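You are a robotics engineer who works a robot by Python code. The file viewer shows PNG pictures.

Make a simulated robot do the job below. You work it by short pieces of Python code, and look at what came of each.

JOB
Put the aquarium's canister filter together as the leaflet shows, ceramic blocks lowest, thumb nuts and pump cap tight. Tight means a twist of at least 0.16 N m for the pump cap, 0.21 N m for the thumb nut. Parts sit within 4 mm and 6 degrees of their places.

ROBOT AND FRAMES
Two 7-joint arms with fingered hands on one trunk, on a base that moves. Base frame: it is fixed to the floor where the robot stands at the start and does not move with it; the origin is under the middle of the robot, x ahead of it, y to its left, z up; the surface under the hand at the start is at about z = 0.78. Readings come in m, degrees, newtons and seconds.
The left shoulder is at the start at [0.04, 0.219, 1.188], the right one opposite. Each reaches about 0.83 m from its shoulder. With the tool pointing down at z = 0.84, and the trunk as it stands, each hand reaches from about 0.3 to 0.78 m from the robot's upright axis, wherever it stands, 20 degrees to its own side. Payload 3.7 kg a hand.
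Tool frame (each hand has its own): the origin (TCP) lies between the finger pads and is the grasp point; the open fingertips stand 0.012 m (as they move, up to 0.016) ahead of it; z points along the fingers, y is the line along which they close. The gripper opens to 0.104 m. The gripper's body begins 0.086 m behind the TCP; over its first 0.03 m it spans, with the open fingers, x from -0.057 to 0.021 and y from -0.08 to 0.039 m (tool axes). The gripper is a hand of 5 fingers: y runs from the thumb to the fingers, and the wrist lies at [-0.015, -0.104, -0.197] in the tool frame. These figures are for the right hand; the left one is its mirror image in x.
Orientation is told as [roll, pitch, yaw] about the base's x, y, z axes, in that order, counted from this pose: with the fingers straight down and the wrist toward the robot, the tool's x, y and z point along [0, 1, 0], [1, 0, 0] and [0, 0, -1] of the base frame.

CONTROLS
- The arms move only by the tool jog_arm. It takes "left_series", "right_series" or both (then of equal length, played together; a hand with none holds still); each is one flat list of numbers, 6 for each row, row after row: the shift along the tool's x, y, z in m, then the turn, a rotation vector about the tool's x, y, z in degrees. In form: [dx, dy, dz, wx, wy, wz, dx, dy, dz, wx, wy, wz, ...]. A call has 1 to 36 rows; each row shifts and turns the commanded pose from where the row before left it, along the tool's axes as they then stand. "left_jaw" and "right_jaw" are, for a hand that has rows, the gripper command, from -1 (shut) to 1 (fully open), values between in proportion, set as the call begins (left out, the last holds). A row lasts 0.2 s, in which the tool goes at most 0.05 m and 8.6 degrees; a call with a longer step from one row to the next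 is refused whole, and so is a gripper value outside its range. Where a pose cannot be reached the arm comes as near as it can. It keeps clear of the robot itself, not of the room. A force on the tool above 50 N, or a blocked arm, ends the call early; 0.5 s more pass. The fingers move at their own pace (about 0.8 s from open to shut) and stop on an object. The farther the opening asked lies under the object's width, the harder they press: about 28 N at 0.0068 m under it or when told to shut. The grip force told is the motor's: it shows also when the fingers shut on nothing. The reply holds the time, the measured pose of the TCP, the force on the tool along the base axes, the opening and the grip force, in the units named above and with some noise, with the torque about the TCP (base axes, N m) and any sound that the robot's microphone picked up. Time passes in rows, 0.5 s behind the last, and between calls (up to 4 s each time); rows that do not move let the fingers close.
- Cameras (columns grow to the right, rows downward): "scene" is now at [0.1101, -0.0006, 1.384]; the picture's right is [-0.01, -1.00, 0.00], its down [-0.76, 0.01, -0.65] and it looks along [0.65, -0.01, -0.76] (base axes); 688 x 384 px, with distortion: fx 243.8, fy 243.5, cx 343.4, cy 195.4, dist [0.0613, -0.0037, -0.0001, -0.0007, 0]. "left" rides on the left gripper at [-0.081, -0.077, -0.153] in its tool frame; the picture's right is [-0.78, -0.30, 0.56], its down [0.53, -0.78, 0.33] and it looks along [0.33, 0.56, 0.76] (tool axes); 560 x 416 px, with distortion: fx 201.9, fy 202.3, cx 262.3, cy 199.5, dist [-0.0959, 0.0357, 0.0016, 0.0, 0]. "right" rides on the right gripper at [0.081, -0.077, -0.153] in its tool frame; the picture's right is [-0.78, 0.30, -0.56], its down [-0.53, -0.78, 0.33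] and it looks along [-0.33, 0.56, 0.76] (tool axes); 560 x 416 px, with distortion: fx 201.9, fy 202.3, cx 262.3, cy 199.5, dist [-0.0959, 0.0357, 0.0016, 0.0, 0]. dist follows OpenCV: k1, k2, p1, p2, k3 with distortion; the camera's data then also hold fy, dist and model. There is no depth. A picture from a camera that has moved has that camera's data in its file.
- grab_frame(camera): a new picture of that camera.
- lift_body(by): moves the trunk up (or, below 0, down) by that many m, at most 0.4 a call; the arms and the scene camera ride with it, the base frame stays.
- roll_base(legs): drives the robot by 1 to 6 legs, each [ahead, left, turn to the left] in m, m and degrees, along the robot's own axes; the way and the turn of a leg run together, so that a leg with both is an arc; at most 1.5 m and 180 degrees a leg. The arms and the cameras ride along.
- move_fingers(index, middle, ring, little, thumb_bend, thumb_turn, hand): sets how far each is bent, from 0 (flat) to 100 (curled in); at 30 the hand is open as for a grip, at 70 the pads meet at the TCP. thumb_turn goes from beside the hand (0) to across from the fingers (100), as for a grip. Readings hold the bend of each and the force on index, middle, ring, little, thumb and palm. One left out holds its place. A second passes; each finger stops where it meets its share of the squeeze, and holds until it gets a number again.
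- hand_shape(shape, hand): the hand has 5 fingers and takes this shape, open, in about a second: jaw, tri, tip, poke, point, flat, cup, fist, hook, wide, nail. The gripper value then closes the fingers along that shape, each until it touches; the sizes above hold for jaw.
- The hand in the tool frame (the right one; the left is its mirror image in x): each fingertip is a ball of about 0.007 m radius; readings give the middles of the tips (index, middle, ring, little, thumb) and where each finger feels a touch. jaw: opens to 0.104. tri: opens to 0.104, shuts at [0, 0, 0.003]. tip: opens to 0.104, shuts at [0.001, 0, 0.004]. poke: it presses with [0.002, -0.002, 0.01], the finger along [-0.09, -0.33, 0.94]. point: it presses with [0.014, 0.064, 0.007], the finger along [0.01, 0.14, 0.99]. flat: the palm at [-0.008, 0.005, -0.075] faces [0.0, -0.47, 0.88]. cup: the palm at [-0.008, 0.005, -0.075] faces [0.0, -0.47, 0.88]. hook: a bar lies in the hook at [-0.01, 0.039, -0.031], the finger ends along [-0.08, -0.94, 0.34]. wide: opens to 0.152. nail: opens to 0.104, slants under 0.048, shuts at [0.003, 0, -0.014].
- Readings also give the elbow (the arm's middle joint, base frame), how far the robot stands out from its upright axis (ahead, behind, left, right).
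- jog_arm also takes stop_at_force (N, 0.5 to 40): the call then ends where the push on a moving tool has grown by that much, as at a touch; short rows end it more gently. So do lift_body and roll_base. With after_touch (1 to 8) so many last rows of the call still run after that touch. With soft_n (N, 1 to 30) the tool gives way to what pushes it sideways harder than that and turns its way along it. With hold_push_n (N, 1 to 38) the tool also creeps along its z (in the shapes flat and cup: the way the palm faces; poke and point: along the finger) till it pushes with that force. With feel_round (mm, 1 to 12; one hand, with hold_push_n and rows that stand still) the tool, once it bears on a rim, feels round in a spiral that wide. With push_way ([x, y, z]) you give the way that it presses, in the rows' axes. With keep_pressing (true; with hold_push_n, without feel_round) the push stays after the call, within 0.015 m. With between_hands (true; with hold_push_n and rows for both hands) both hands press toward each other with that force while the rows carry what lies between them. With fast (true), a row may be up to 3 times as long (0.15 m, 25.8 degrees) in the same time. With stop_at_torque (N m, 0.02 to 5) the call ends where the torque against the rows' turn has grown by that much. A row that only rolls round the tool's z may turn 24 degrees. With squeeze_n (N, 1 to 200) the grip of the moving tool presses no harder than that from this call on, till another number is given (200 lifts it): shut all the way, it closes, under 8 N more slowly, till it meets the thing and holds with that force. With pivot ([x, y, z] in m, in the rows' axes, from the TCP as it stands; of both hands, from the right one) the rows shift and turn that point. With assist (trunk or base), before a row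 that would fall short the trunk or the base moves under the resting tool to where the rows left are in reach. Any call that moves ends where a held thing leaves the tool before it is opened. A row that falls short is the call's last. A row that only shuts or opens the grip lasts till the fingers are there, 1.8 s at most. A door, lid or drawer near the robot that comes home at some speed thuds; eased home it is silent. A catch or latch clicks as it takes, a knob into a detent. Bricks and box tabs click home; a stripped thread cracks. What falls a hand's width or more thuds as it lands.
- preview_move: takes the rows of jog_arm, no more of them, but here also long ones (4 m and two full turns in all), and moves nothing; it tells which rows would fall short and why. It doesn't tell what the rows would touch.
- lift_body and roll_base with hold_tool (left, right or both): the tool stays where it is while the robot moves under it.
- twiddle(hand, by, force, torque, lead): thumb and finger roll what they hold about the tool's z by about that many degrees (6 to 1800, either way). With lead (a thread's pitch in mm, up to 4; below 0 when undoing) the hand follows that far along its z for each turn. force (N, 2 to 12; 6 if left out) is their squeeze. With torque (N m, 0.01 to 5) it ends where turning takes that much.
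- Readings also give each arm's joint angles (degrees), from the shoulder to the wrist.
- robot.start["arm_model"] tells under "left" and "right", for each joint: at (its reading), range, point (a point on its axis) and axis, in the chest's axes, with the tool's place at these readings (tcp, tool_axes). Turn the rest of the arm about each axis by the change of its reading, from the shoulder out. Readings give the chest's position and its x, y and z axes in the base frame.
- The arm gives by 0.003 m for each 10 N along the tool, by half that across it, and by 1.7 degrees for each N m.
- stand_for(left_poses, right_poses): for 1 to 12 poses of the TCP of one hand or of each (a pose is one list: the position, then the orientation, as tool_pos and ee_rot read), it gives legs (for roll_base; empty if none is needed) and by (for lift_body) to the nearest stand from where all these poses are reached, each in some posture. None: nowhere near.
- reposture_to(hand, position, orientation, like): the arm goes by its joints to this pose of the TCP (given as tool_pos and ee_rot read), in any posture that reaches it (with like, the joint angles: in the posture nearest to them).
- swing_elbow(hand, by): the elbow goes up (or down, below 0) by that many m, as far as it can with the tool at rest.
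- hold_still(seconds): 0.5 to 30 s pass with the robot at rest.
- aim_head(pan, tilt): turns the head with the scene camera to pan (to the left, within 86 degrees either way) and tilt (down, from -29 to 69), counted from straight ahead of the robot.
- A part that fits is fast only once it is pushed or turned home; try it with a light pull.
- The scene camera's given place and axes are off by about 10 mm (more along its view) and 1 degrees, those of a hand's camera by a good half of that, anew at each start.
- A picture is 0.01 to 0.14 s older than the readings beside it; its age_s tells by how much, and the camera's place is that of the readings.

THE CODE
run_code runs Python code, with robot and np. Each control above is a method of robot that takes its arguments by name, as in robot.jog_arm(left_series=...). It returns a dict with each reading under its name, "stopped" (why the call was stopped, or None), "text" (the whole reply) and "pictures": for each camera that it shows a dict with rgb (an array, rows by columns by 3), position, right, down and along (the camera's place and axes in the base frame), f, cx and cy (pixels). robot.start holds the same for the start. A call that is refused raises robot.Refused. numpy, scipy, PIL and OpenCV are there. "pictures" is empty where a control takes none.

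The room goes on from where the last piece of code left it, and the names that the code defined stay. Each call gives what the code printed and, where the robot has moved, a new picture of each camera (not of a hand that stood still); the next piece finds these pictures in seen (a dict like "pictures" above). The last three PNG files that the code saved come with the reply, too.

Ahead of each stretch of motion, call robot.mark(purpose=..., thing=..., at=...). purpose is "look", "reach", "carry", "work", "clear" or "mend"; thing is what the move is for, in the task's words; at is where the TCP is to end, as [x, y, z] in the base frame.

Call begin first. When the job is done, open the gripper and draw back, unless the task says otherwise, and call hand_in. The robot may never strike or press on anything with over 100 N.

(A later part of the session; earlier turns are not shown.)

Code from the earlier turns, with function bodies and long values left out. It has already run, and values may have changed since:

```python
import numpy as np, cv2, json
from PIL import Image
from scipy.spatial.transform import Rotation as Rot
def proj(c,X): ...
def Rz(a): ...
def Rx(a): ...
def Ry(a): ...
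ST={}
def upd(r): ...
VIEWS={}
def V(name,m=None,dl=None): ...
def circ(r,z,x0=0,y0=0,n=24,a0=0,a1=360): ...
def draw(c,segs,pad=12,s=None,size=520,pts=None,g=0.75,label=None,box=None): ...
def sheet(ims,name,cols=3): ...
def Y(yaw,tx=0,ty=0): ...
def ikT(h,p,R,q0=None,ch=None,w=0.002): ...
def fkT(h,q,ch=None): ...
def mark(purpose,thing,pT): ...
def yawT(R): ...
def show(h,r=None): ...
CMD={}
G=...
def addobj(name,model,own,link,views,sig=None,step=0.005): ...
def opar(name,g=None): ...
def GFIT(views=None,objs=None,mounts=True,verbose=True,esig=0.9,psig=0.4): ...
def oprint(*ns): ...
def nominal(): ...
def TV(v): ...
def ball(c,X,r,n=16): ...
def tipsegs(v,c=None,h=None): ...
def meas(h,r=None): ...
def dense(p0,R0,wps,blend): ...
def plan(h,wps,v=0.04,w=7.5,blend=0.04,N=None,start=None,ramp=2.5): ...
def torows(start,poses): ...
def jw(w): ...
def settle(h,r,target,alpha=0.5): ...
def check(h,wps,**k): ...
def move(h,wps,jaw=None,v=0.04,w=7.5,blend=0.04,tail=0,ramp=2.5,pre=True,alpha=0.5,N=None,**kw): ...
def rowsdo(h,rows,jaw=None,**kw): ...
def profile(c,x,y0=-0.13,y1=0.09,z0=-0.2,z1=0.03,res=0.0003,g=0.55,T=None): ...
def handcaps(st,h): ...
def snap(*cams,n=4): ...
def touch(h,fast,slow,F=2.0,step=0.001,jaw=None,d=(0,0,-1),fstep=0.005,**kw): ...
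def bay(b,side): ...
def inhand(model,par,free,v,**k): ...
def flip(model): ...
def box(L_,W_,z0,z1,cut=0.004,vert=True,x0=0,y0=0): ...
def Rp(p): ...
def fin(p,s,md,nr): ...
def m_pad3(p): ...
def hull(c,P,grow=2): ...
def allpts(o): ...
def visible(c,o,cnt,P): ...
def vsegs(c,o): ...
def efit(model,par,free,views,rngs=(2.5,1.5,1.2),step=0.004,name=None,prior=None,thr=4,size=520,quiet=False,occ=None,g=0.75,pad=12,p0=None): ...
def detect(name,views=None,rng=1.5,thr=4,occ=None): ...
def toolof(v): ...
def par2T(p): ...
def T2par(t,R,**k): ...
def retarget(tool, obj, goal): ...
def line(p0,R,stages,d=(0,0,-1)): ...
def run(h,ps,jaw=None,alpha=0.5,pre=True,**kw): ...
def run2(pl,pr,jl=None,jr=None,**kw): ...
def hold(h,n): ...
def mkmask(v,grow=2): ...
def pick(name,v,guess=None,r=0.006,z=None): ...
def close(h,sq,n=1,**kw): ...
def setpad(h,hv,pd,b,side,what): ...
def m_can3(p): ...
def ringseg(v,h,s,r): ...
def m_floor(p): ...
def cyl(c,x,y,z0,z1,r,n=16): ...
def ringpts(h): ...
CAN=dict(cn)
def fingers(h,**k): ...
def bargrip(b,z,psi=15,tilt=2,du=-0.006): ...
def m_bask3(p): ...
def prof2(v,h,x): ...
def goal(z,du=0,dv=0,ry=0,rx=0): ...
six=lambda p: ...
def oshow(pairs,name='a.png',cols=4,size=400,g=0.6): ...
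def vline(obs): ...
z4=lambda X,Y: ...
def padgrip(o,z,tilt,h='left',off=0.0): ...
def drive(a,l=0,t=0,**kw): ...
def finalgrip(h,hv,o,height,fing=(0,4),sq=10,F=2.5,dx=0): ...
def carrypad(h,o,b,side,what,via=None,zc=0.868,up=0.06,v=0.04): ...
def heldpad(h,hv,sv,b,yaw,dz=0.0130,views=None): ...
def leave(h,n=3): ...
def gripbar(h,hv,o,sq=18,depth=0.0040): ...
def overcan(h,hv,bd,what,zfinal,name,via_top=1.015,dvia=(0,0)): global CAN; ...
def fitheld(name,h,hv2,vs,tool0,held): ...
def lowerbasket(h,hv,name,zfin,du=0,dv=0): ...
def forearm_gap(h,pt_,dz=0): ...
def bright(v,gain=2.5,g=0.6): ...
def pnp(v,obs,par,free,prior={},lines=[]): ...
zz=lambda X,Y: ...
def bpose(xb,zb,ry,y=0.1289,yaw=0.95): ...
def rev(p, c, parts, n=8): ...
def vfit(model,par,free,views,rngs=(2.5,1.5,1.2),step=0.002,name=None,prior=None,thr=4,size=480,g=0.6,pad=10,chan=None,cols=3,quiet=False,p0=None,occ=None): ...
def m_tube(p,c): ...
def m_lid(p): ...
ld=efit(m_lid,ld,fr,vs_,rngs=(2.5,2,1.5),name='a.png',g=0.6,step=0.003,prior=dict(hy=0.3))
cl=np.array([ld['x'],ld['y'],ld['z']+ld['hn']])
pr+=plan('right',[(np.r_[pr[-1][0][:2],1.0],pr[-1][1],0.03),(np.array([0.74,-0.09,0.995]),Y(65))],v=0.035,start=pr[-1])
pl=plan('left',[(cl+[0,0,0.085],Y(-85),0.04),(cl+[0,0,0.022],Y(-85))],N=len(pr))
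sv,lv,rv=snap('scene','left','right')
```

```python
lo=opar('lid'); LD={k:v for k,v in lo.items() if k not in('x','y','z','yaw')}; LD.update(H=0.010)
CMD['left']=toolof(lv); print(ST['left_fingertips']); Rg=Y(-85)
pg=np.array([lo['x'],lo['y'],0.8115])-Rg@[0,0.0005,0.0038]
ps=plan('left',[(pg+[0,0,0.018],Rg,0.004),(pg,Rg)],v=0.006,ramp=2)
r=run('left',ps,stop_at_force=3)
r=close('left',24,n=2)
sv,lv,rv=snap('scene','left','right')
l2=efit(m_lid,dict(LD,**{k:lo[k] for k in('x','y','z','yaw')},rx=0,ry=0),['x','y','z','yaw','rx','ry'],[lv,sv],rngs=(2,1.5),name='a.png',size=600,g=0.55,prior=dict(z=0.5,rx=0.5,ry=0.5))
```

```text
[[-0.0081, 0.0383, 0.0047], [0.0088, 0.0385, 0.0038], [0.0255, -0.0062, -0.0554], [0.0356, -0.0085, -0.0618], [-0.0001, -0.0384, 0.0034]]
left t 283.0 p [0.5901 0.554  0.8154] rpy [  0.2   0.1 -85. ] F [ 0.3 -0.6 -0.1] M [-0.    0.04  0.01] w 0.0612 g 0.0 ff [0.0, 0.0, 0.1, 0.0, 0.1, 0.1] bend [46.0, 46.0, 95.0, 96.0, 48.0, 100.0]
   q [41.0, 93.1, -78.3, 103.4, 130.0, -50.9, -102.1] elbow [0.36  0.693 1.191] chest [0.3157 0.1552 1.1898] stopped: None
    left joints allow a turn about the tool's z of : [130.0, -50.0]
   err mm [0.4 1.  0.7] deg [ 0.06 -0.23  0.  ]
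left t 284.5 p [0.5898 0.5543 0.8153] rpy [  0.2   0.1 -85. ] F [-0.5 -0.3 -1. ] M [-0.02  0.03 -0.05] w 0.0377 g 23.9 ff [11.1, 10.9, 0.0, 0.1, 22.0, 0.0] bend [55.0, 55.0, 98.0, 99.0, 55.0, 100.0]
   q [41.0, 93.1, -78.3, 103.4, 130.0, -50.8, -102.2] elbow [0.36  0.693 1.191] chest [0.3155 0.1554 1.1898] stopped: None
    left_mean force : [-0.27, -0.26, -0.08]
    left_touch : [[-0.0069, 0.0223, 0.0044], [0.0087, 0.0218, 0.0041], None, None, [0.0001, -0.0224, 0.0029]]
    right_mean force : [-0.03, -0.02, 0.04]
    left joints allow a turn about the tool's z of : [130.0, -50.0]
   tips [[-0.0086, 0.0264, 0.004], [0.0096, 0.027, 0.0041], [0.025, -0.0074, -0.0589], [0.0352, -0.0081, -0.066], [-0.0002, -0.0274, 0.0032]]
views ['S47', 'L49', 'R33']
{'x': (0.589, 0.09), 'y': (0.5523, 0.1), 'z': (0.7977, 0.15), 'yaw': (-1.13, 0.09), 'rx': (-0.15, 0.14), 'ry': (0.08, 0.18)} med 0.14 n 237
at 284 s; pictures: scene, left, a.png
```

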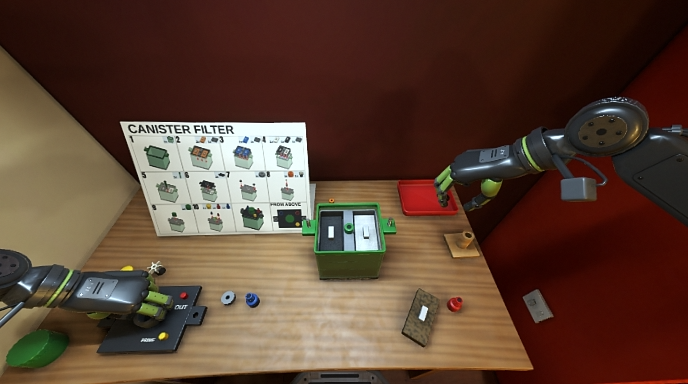

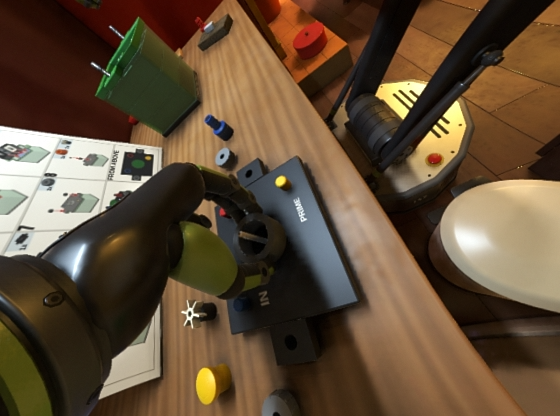

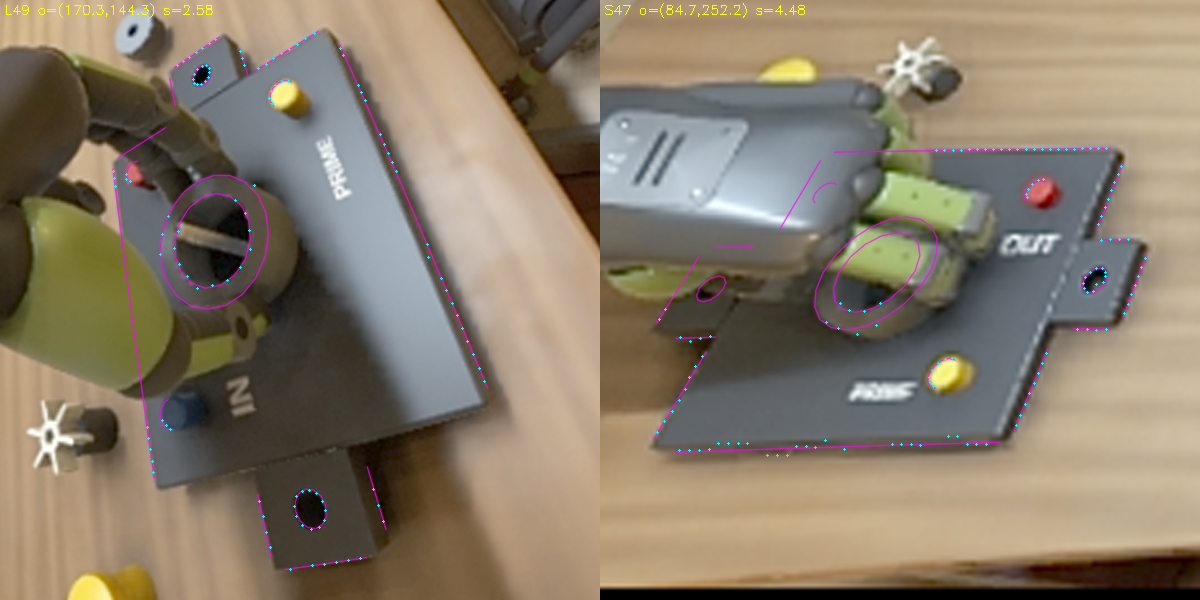

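```python
CAN.update(opar('can')); CMD['left']=toolof(lv); tool0=CMD['left']; held=par2T(dict(l2,rx=0,ry=0))
w1=retarget(tool0,held,(np.array([l2['x'],l2['y'],1.012]),Rz(l2['yaw']))); w2=retarget(tool0,held,goal(1.012)); w3=retarget(tool0,held,goal(0.982))
ps=line(*tool0,[(0.002,0.002),(0.006,0.006)],d=(0,0,1)); ps+=plan('left',[(w1[0],w1[1],0.12),(w2[0],w2[1],0.03),w3],v=0.03,ramp=3,start=ps[-1]); print(len(ps))
mark('carry','lid (pump head)',retarget(tool0,held,goal(0.9425))[0])
r=run('left',ps)
sv,lv,rv=snap('scene','left','right')
pe=T2par(*retarget(held,tool0,toolof(lv)),**LD); print(six(pe))
l3=efit(m_lid,pe,['x','y','z','yaw','rx','ry'],[lv,sv,rv],rngs=(4,3,2,1.5),name='a.png',size=520,g=0.55)
```

```text
27
left t 291.1 p [0.7276 0.1309 0.9989] rpy [  0.4   0.3 -82.9] F [ 0.6  0.3 -4.5] M [-0.02  0.02 -0.02] w 0.0348 g 23.8 ff [11.0, 11.5, 0.0, 0.0, 22.2, 0.1] bend [56.0, 55.0, 100.0, 100.0, 55.0, 100.0]
   q [70.8, 26.5, -65.2, 107.5, 82.1, -73.3, -7.9] elbow [0.634 0.498 1.104] chest [0.3178 0.1533 1.1894] stopped: None
    left_touch : [[-0.0069, 0.022, 0.0039], [0.0086, 0.022, 0.0034], None, None, [-0.0006, -0.0233, 0.0028]]
    left joints allow a turn about the tool's z of : [160.0, -170.0]
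   err mm [ 1.1  0.9 -1.6] deg [ 0.31 -0.06  0.02]
views ['S48', 'L50', 'R34']
{'x': 0.7277095452030423, 'y': 0.12952365098531027, 'z': 0.980932575603075, 'yaw': 0.8056402894040494, 'rx': 0.27513085422750955, 'ry': -0.06016189336775757}
{'x': (0.7277, 0.09), 'y': (0.1294, 0.09), 'z': (0.9794, 0.13), 'yaw': (0.81, 0.08), 'rx': (-0.33, 0.11), 'ry': (0.21, 0.16)} med 0.32 n 377
at 291 s; pictures: scene, left, a.png
```

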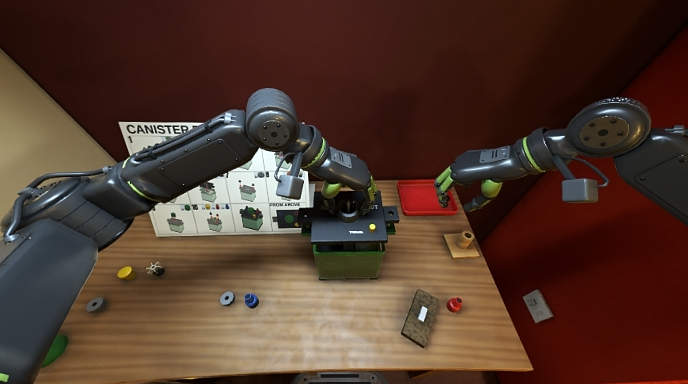

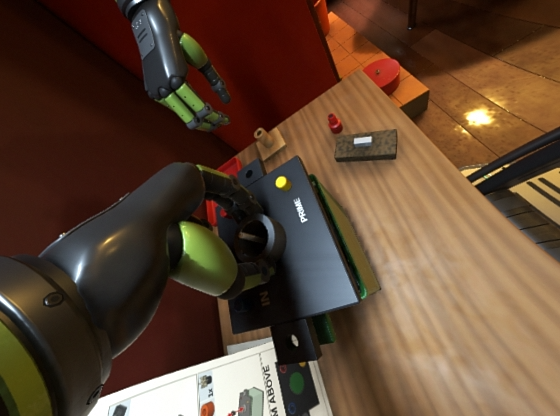

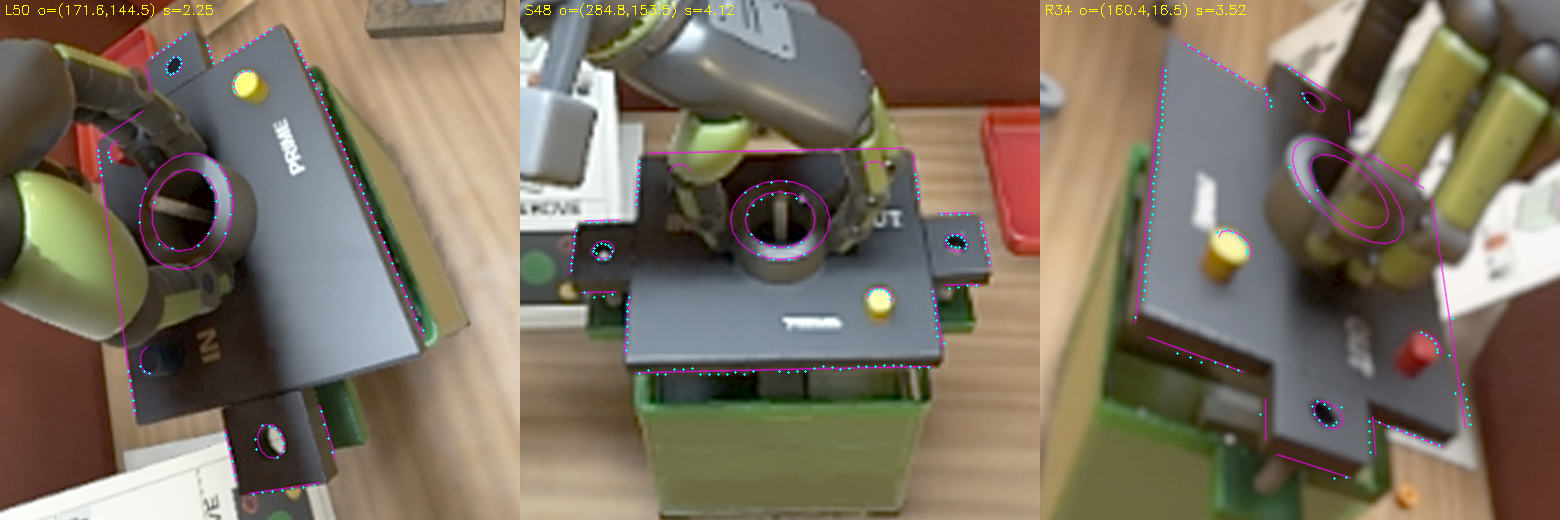

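```python
LK={k:'lid.'+k for k in LD}
addobj('hL',m_lid,six(l3),LK,[lv,sv,rv],step=0.004)
lidocc=lambda p:(np.array([[sx*0.064,sy*0.103,z] for sx in(1,-1) for sy in(1,-1) for z in(0,-0.012)])*[1,0.72,1]@Rp(p).T+[p['x'],p['y'],p['z']])
earocc=lambda p:(np.array([[sx*0.019,sy*0.104,z] for sx in(1,-1) for sy in(1,-1) for z in(0,-0.012)])@Rp(p).T+[p['x'],p['y'],p['z']])
for rg in(2,1.5,1.2):
    detect('hL',rng=rg); detect('can',[lv,sv,rv],rng=rg,occ=[lidocc(opar('hL')),earocc(opar('hL'))]); GFIT(verbose=False)
oprint('hL','can'); print(G['lid.H'],[VIEWS[v]['dl'].round(2) for v in (sv,lv,rv)]); CAN.update(opar('can'))
def m_stud(p,c):
    s=[];md=[]
    for sy in(1,-1):
        q=np.array([p['x'],p['y'],0])+Rz(p['yaw'])@[0,sy*p['hy'],0]
        a,b=rev(dict(x=q[0],y=q[1],z=p['z']),c,[('S',p['r'],-0.022,-0.003,0),('B',p['r']-0.0005,0,0,0)],n=4); s+=a; md+=b
    return s,md
sp=vfit(m_stud,dict(x=CAN['x'],y=CAN['y'],yaw=CAN['yaw'],z=0.9595,hy=0.088,r=0.004),['x','y','yaw','z','hy','r'],['S46','R32','L43','R29','R31','L48'],name='a.png',step=0.003)
```

```text
hL {'x': (0.728, 0.5), 'y': (0.1297, 0.6), 'z': (0.9798, 1.0), 'yaw': (0.96, 0.3), 'rx': (-0.33, 0.3), 'ry': (0.35, 0.5)}
can {'x': (0.7268, 0.3), 'y': (0.129, 0.3), 'yaw': (0.85, 0.1)}
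0.009830554719945267 [array([-0.09, -0.55,  0.06, -0.05,  0.01,  0.  ]), array([-0.15,  0.14,  0.23,  0.01,  0.01,  0.01]), array([-0.45, -0.66, -0.37, -0.04,  0.02,  0.01])]
{'x': (0.7273, 0.13), 'y': (0.1286, 0.12), 'yaw': (0.62, 0.08), 'z': (0.9582, 0.22), 'hy': (0.088, 0.12), 'r': (0.0038, 0.08)} med 0.27 n 177
at 291 s; pictures: a.png
```

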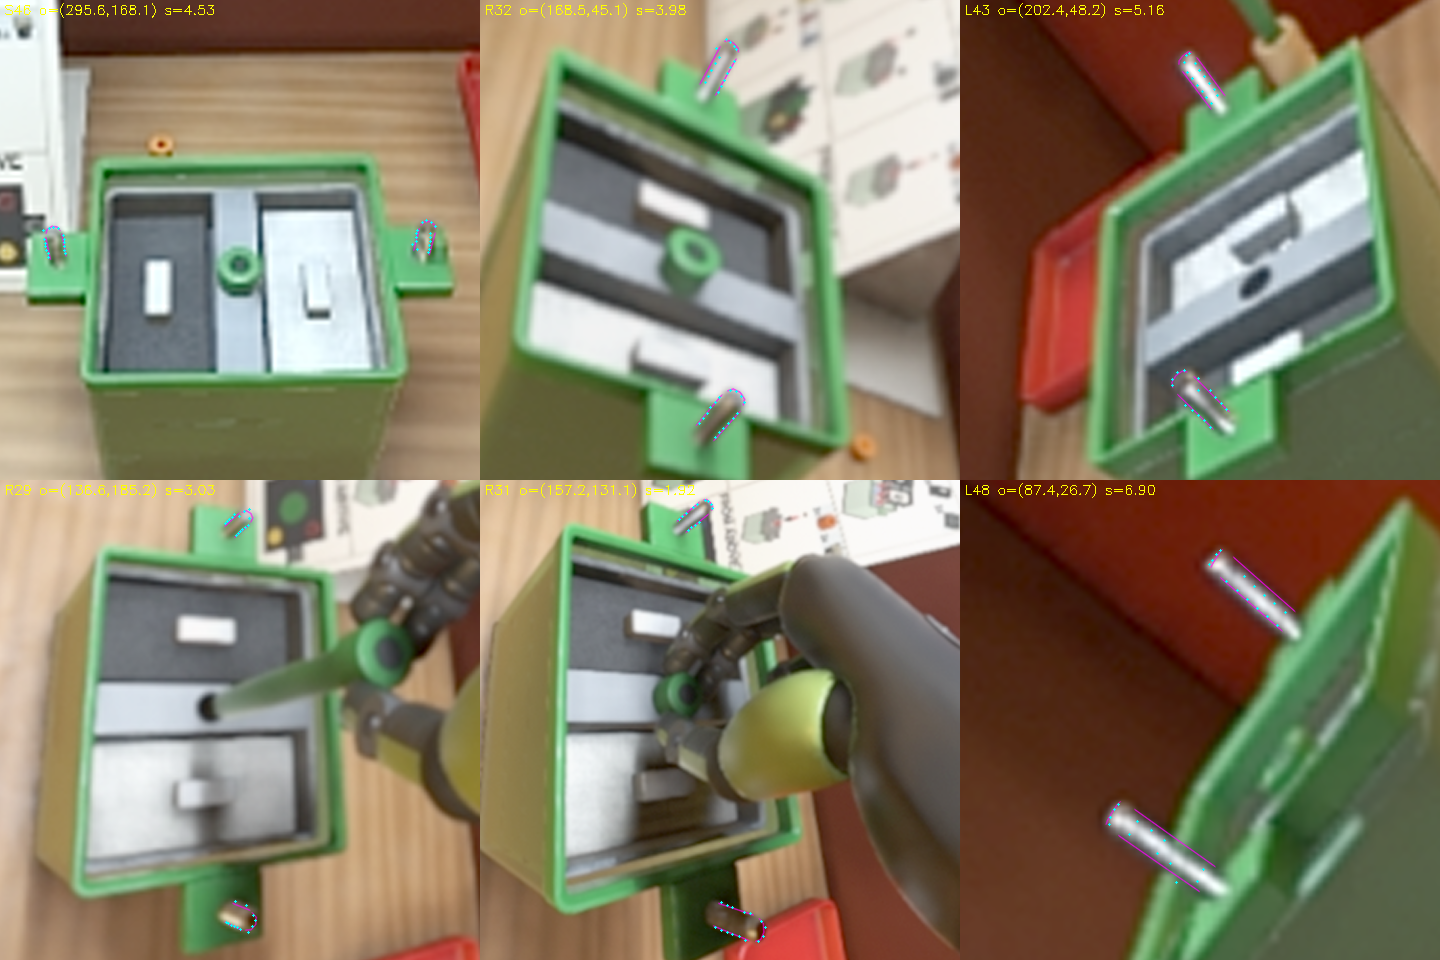

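```python
CAN.update(x=0.7271,y=0.1288,yaw=0.75)
CMD['left']=toolof(lv); tool0=CMD['left']; held=par2T(dict(x=0.7279,y=0.1296,z=0.9796,yaw=0.88,rx=-0.33,ry=0.3))
pt,Rt=retarget(tool0,held,goal(0.976))
ps=plan('left',[(pt,Rt)],N=2,ramp=0)+line(pt,Rt,[(0.012,0.0015),(0.012,0.003),(0.014,0.0014)])
r=run('left',ps,stop_at_force=3.5); print('lid top',retarget(held,tool0,CMD['left'])[0])
sv,lv,rv=snap('scene','left','right')
pe=T2par(*retarget(held,tool0,toolof(lv)),**LD)
l4=efit(m_lid,pe,['x','y','z','yaw','rx','ry'],[lv,sv,rv],rngs=(3,2,1.5),name='a.png',size=520,g=0.55)
```

```text
left t 293.9 p [0.727  0.1293 0.9863] rpy [  0.2   0.3 -83.1] F [ 0.2  0.6 -5.5] M [-0.01  0.02  0.  ] w 0.0337 g 24.1 ff [12.7, 11.7, 0.0, 0.0, 23.2, 0.1] bend [56.0, 56.0, 100.0, 100.0, 55.0, 100.0]
   q [69.4, 26.6, -65.8, 107.4, 81.0, -72.3, -8.4] elbow [0.632 0.498 1.099] chest [0.318  0.1532 1.1894] stopped: stopped in row 11 (left hand): the force on the tool changed by as much as was asked; the commanded pose now lies on the row's line, as far along as the tool got
    left_touch : [[-0.008, 0.0204, 0.0046], [0.0086, 0.0221, 0.004], None, None, [0.0004, -0.0223, 0.0028]]
    left joints allow a turn about the tool's z of : [160.0, -170.0]
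    stopped in row 11 (left hand) : the force on the tool changed by as much as was asked; the commanded pose now lies on the row's line, as far along as the tool got
   err mm [ 0.3  0.3 28. ] deg [-0.3   0.53  0.1 ]
lid top [0.72718928 0.1289749  0.96595835]
views ['S49', 'L51', 'R35']
{'x': (0.7269, 0.08), 'y': (0.1296, 0.08), 'z': (0.966, 0.12), 'yaw': (0.28, 0.08), 'rx': (-0.38, 0.1), 'ry': (1.32, 0.14)} med 0.25 n 402
at 294 s; pictures: scene, left, a.png
```

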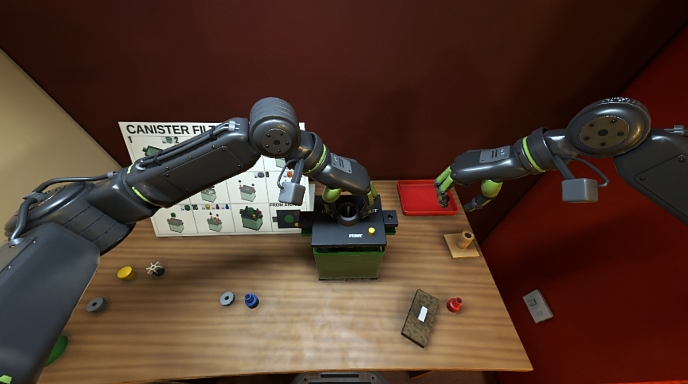

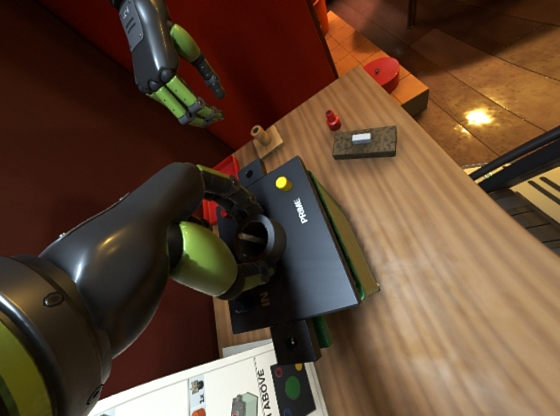

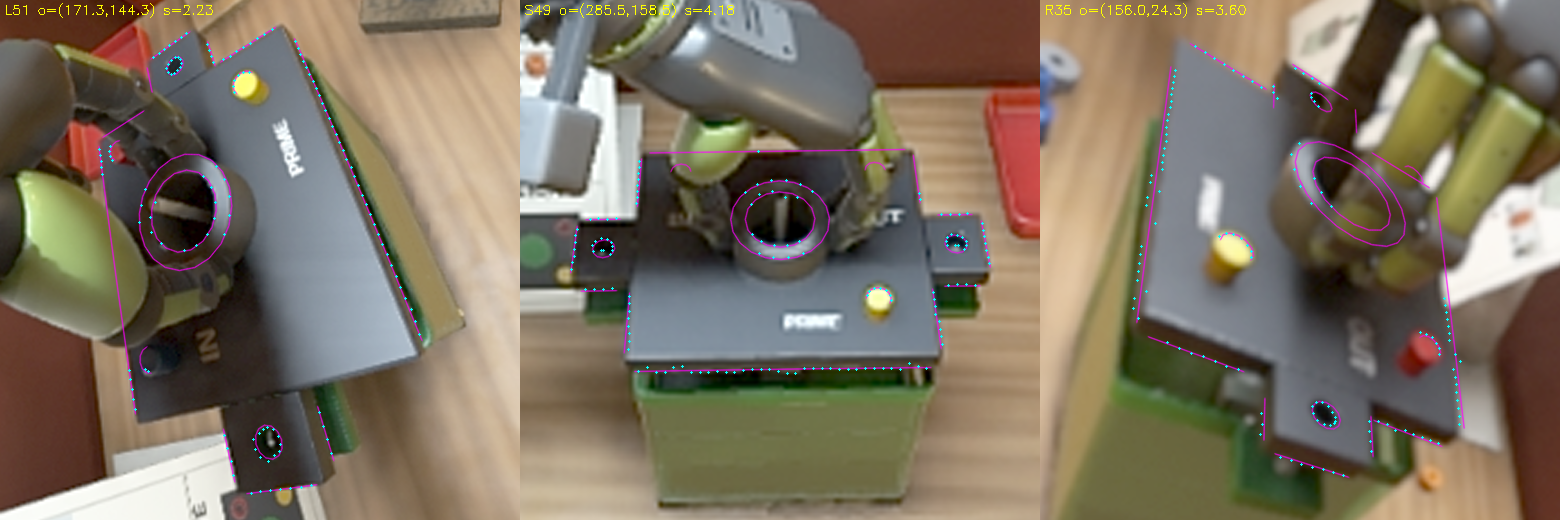

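```python
CMD['left']=toolof(lv); tool0=CMD['left']; held=par2T(l4)
pt,Rt=retarget(tool0,held,(np.array([0.727,0.1293,0.962]),Rz(0.5)@Ry(0.3)@Rx(-0.1)))
ps=plan('left',[(pt,Rt)],N=2,ramp=0)+line(pt,Rt,[(0.010,0.0025),(0.014,0.0014)])
r=run('left',ps,stop_at_force=6); print('lid top',retarget(held,tool0,CMD['left'])[0])
sv,lv,rv=snap('scene','left','right')
pe=T2par(*retarget(held,tool0,toolof(lv)),**LD)
l4=efit(m_lid,pe,['x','y','z','yaw','rx','ry'],[lv,sv,rv],rngs=(3,2,1.5),name='a.png',size=520,g=0.55)
```

```text
left t 297.6 p [0.7266 0.128  0.9627] rpy [  1.6   0.8 -83.2] F [ 0.5  0.2 -3.4] M [-0.04  0.02  0.01] w 0.0337 g 23.9 ff [12.7, 12.0, 0.0, 0.0, 23.6, 0.0] bend [56.0, 56.0, 100.0, 100.0, 55.0, 100.0]
   q [67.3, 26.8, -67.5, 108.0, 77.4, -70.5, -9.0] elbow [0.63  0.499 1.084] chest [0.3178 0.1533 1.1894] stopped: stopped in row 16 (left hand): the force on the tool changed by as much as was asked; the commanded pose now lies on the row's line, as far along as the tool got
    left_touch : [[-0.0066, 0.0209, 0.0046], [0.0083, 0.0226, 0.0042], None, None, [0.0005, -0.0228, 0.0031]]
    left joints allow a turn about the tool's z of : [170.0, -160.0]
    stopped in row 16 (left hand) : the force on the tool changed by as much as was asked; the commanded pose now lies on the row's line, as far along as the tool got
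   err mm [ 0.4 -0.4  5.1] deg [ 0.36 -0.44 -0.26]
lid top [0.72757762 0.12900104 0.94315244]
views ['S50', 'L52', 'R36']
{'x': (0.7286, 0.09), 'y': (0.1295, 0.09), 'z': (0.9433, 0.14), 'yaw': (0.45, 0.09), 'rx': (0.06, 0.12), 'ry': (0.02, 0.16)} med 0.32 n 380
at 298 s; pictures: scene, left, a.png
```

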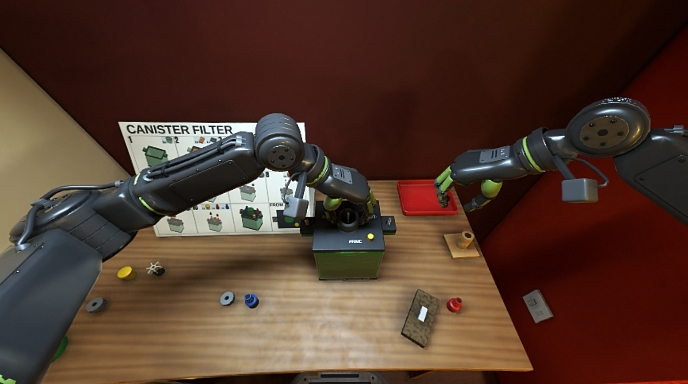

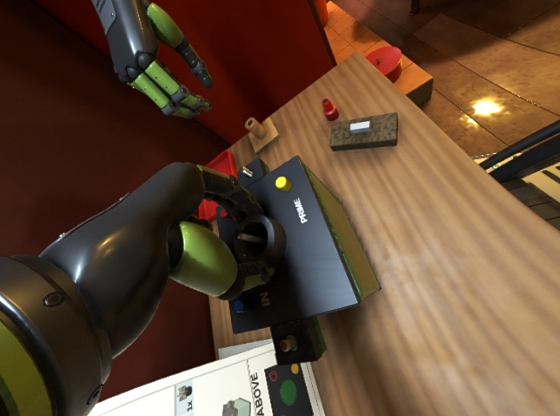

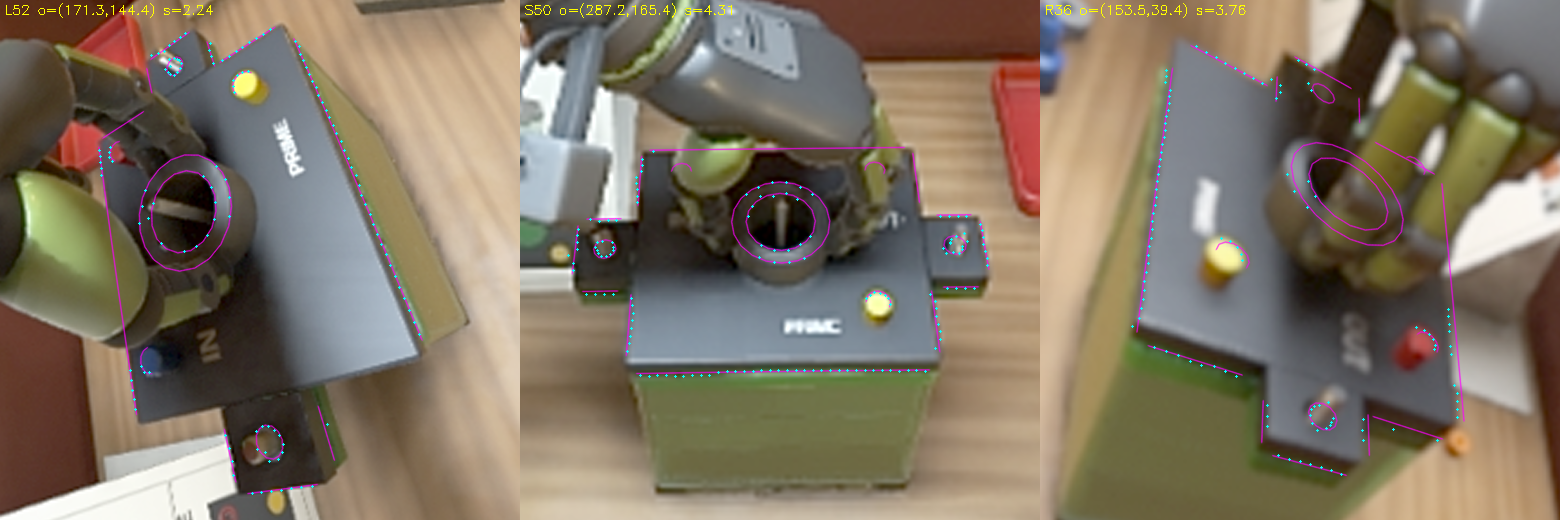

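```python
mark('work','lid (pump head)',CMD['left'][0])
z0=meas('left')[0][2]
r=upd(robot.jog_arm(left_series=[0.]*6*5,hold_push_n=12)); show('left',r); print(r['text'][-600:]); print('sank',z0-meas('left')[0][2])
sv,lv,rv=snap('scene','left','right')
l5=efit(m_lid,l4,['x','y','z','yaw','rx','ry'],[lv,sv,rv],rngs=(2,1.5),size=520,g=0.55)
# nuts
def m_nut(p,c): return rev(p,c,[('T',p['ri'],0,0,0),('B',p['r'],0,0,0),('S',p['r'],-p['h']+0.001,-0.001,0),('F',p['r'],0,-p['h'],0)])
ims=[]
for P_,vv in(((0.621,0.409,0.798),['L47','L48','L49',sv,'R31']),((0.618,0.69,0.798),['L48','L49',sv,'R30','R26'])):
    for v in vv:
        c=V(v); ims.append(draw(c,circ(0.014,P_[2],P_[0],P_[1],3)[:1],box=tuple(proj(c,np.array([P_])-[0,0,0.007])[0])+(0.03*c['f']/np.linalg.norm(c['position']-P_),),label=v,size=320,g=0.6))
sheet(ims,'a.png',5)
```

```text
left t 298.8 p [0.7262 0.1296 0.9629] rpy [  1.9   0.3 -83.1] F [-1.4  2.   7. ] M [-0.03 -0.   -0.02] w 0.034 g 24.6 ff [11.9, 11.2, 0.0, 0.1, 24.5, 0.0] bend [56.0, 56.0, 100.0, 100.0, 55.0, 100.0]
   q [67.0, 26.9, -67.5, 107.9, 77.2, -70.2, -9.3] elbow [0.629 0.501 1.085] chest [0.3174 0.1548 1.1896] stopped: None
    left_mean force : [-0.3, 1.8, 5.94]
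    left_touch : [[-0.0065, 0.021, 0.0035], [0.0082, 0.0225, 0.0038], None, None, [-0.0004, -0.0235, 0.003]]
    right_mean force : [-0.12, -0.14, 0.31]
    left joints allow a turn about the tool's z of : [170.0, -160.0]
tips: [[0.0089, 0.021, 0.0043], [-0.0076, 0.0217, 0.0043], [-0.0253, -0.0068, -0.0546], [-0.0361, -0.0081, -0.0615], [0.0, -0.0208, 0.0026]]
right_joint angles: [52.6, 67.0, -43.8, 112.4, 97.5, -71.8, -27.2]
right_elbow: [0.335, -0.4842, 1.1172]
left joints allow a turn about the tool's z of: [170.0, -160.0]
trunk travel left (down, up): [-0.427, 0.044]
robot x, y, heading: [0.346, 0.0443, -18.6]
stands out: [0.49, 0.325, 0.415, 0.582]
chest position: [0.3502, 0.0455, 1.1896]
chest axes: [[0.9473, -0.3203, -0.0012], [0.3203, 0.9473, 0.0008], [0.0008, -0.0011, 1.0]]
head pan, tilt: [-0.7, 49.3]
sank -0.0003249077315675697
views ['S51', 'L53', 'R37']
{'x': (0.7282, 0.1), 'y': (0.1292, 0.09), 'z': (0.9439, 0.15), 'yaw': (0.74, 0.09), 'rx': (0.05, 0.12), 'ry': (-0.27, 0.17)} med 0.35 n 364
at 299 s; pictures: scene, a.png
```

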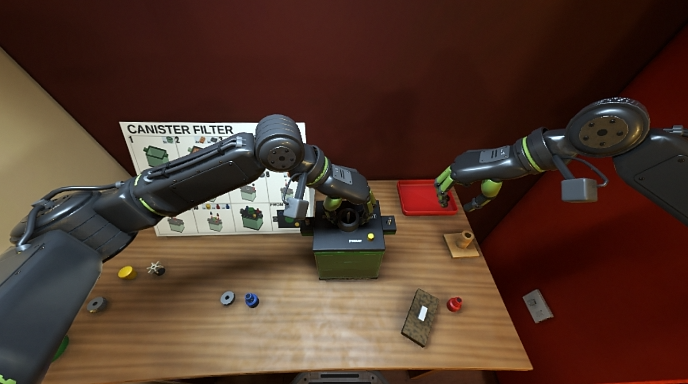

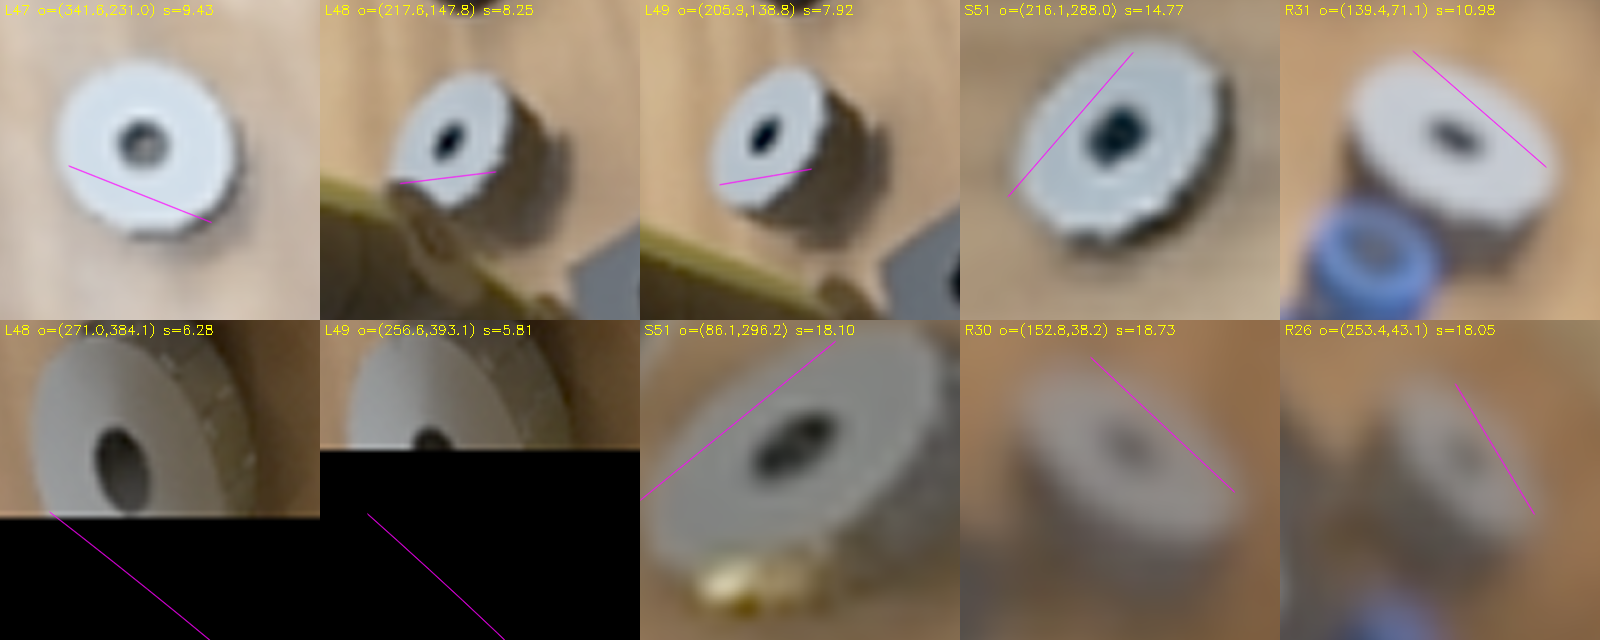

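```python
n1=vfit(m_nut,dict(x=0.6215,y=0.4075,z=0.797,r=0.014,ri=0.0045,h=0.012),['x','y','z','r','ri','h'],['L47','L48','L49',sv,'R31','S45'],name='a.png',size=400,step=0.0015)
n2=vfit(m_nut,dict(n1,x=0.619,y=0.688),['x','y','z'],['L48','L49',sv,'R30','S45','S14'],name='b.png',size=400,step=0.0015,rngs=(4,3,2,1.5),prior=dict(z=0.3))
```

```text
{'x': (0.6224, 0.09), 'y': (0.4071, 0.1), 'z': (0.7986, 0.16), 'r': (0.0139, 0.09), 'ri': (0.0038, 0.13), 'h': (0.013, 0.37)} med 0.17 n 422
{'x': (0.6193, 0.1), 'y': (0.686, 0.1), 'z': (0.7988, 0.15)} med 0.19 n 380
at 299 s; pictures: a.png, b.png
```

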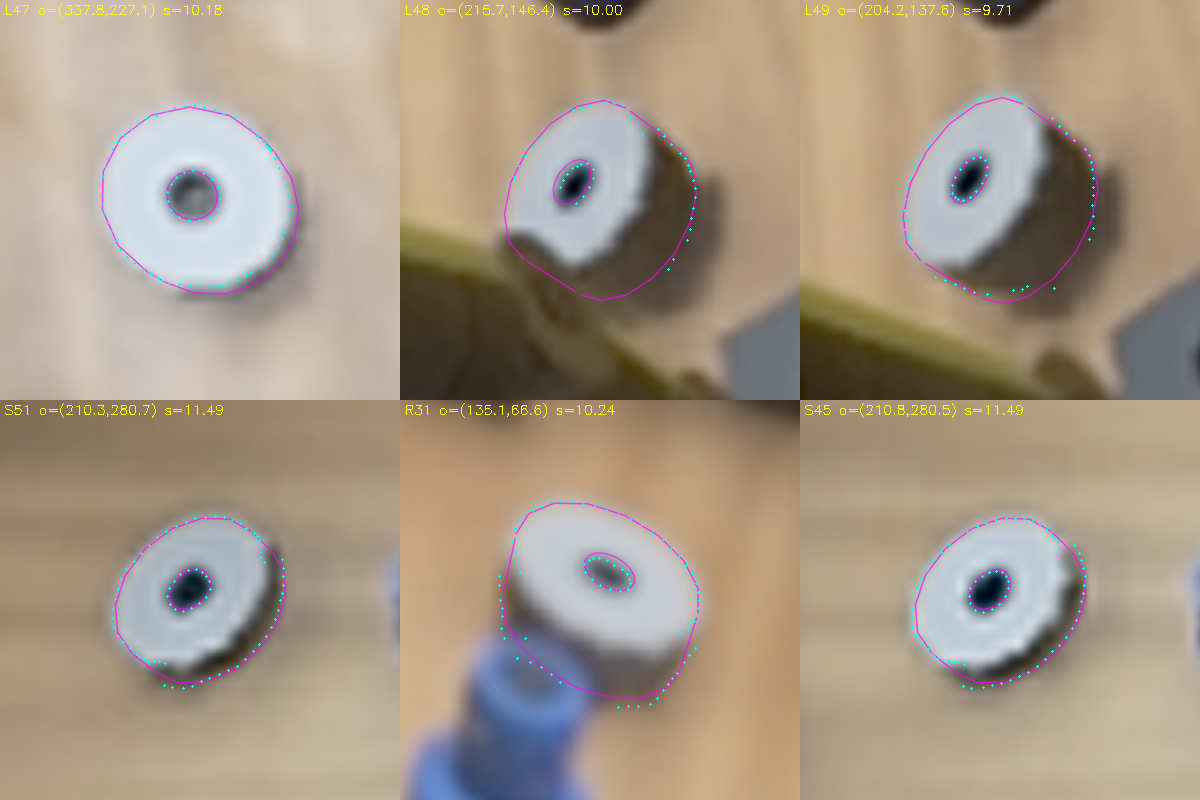

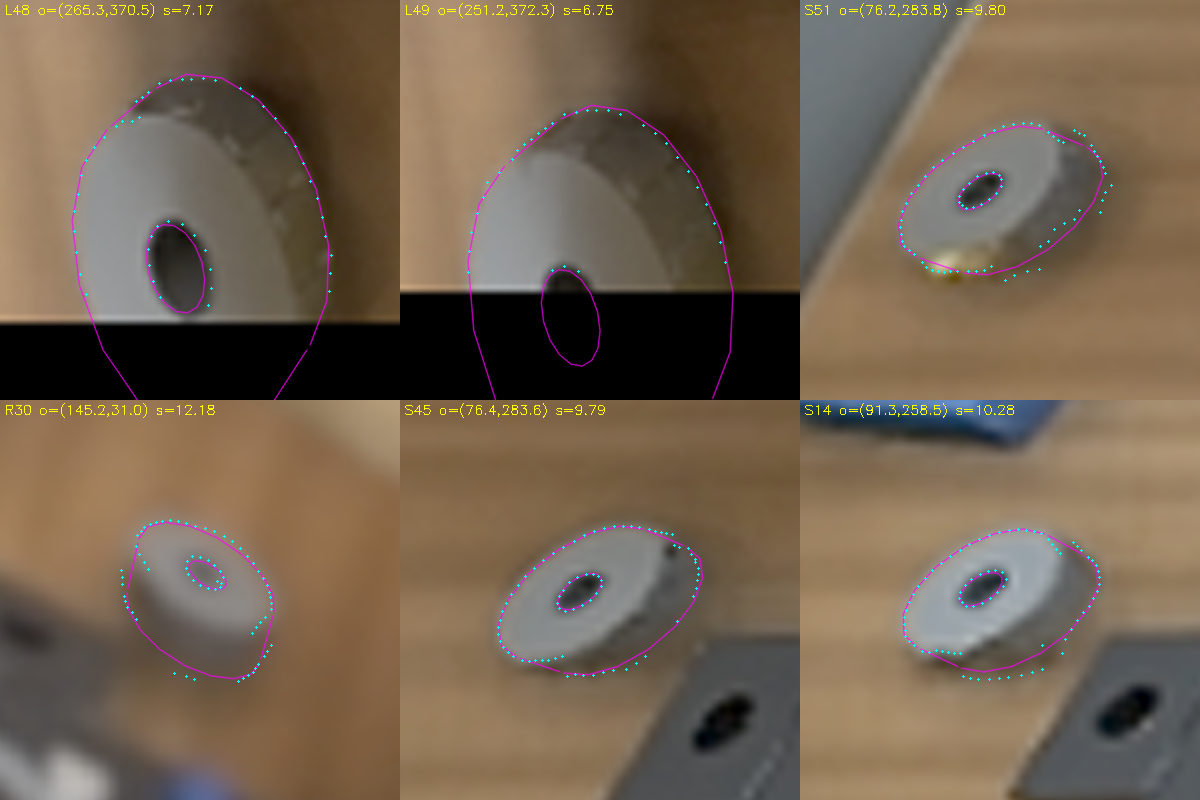

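```python
def m_cap(p,c): return rev(p,c,[('B',p['r'],0,0,0),('S',p['r'],-p['h']+0.002,-0.002,0),('F',p['r'],0,-p['h'],0)])
def m_conn(p,c): return rev(p,c,[('T',p['ri'],0,0,0),('B',p['r1'],0,0,0),('S',p['r1'],-p['h1']+0.008,-0.001,0),('S',p['r'],-p['h']+0.001,-p['h1']-0.002,0),('F',p['r'],0,-p['h'],0)])
ims=[]
for P_,vv,sz in(((0.535,0.715,0.805),['S45','S14','R30','R26','R29'],0.05),((0.615,0.352,0.805),['L47','L48','L49',sv,'R31'],0.035),((0.605,-0.109,0.805),['R27','R28','R32',sv,'L52'],0.035)):
    for v in vv:
        c=V(v); ims.append(draw(c,[np.array([[P_[0],P_[1],0.781],[P_[0],P_[1],0.8265]])],box=tuple(proj(c,np.array([P_]))[0])+(sz*c['f']/((P_-c['position'])@c['along']),),label=v,size=320,g=0.6))
sheet(ims,'a.png',5)
def ikshow(h,p,R,q0=None):
    q=ikT(h,p,R,q0); q=q[0] if isinstance(q,tuple) else q; P,R2,pts=fkT(h,q)
    print(h,np.round(p,3),yawT(R),np.round(q),'err',round(np.linalg.norm(P-p)*1000,1),round(np.degrees(Rot.from_matrix(R2@R.T).magnitude()),1),'elbow',pts[3].round(3)); return q
for yw in(30,45,60): ikshow('right',np.array([0.6224,0.407,0.797]),Y(yw))
for yw in(-20,0,25,45): ikshow('left',np.array([0.619,0.686,0.797]),Y(yw),[42.6,95.4,-76.7,105.6,130.2,-53.7,-99.7])
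```

```text
right [0.622 0.407 0.797] [ 0.  0. 30.] [ 37. -18. -85.  82.   4. -82.  60.] err 0.0 0.0 elbow [0.534 0.051 0.955]
right [0.622 0.407 0.797] [ 0.  0. 45.] [ 39. -14. -84.  84.  12. -74.  47.] err 0.0 0.0 elbow [0.548 0.032 0.957]
right [0.622 0.407 0.797] [ 0.  0. 60.] [ 42. -12. -83.  84.  23. -66.  31.] err 0.0 0.0 elbow [0.562 0.018 0.964]
left [0.619 0.686 0.797] [  0.   0. -20.] [ 44.  99. -92.  94. 160. -18. -86.] err 0.0 0.0 elbow [0.334 0.69  1.212]
left [0.619 0.686 0.797] [0. 0. 0.] [ 27. 101. -80. 102. 161.   2. -69.] err 0.0 0.0 elbow [0.34  0.689 1.23 ]
left [0.619 0.686 0.797] [ 0.  0. 25.] [-30. 111. -37. 111. 161.  27. -33.] err 0.0 0.0 elbow [0.42  0.674 1.27 ]
left [0.619 0.686 0.797] [ 0.  0. 45.] [-63. 140. -31. 114. 161.  42.  20.] err 1.7 1.4 elbow [0.575 0.584 1.283]
at 299 s; pictures: a.png
```

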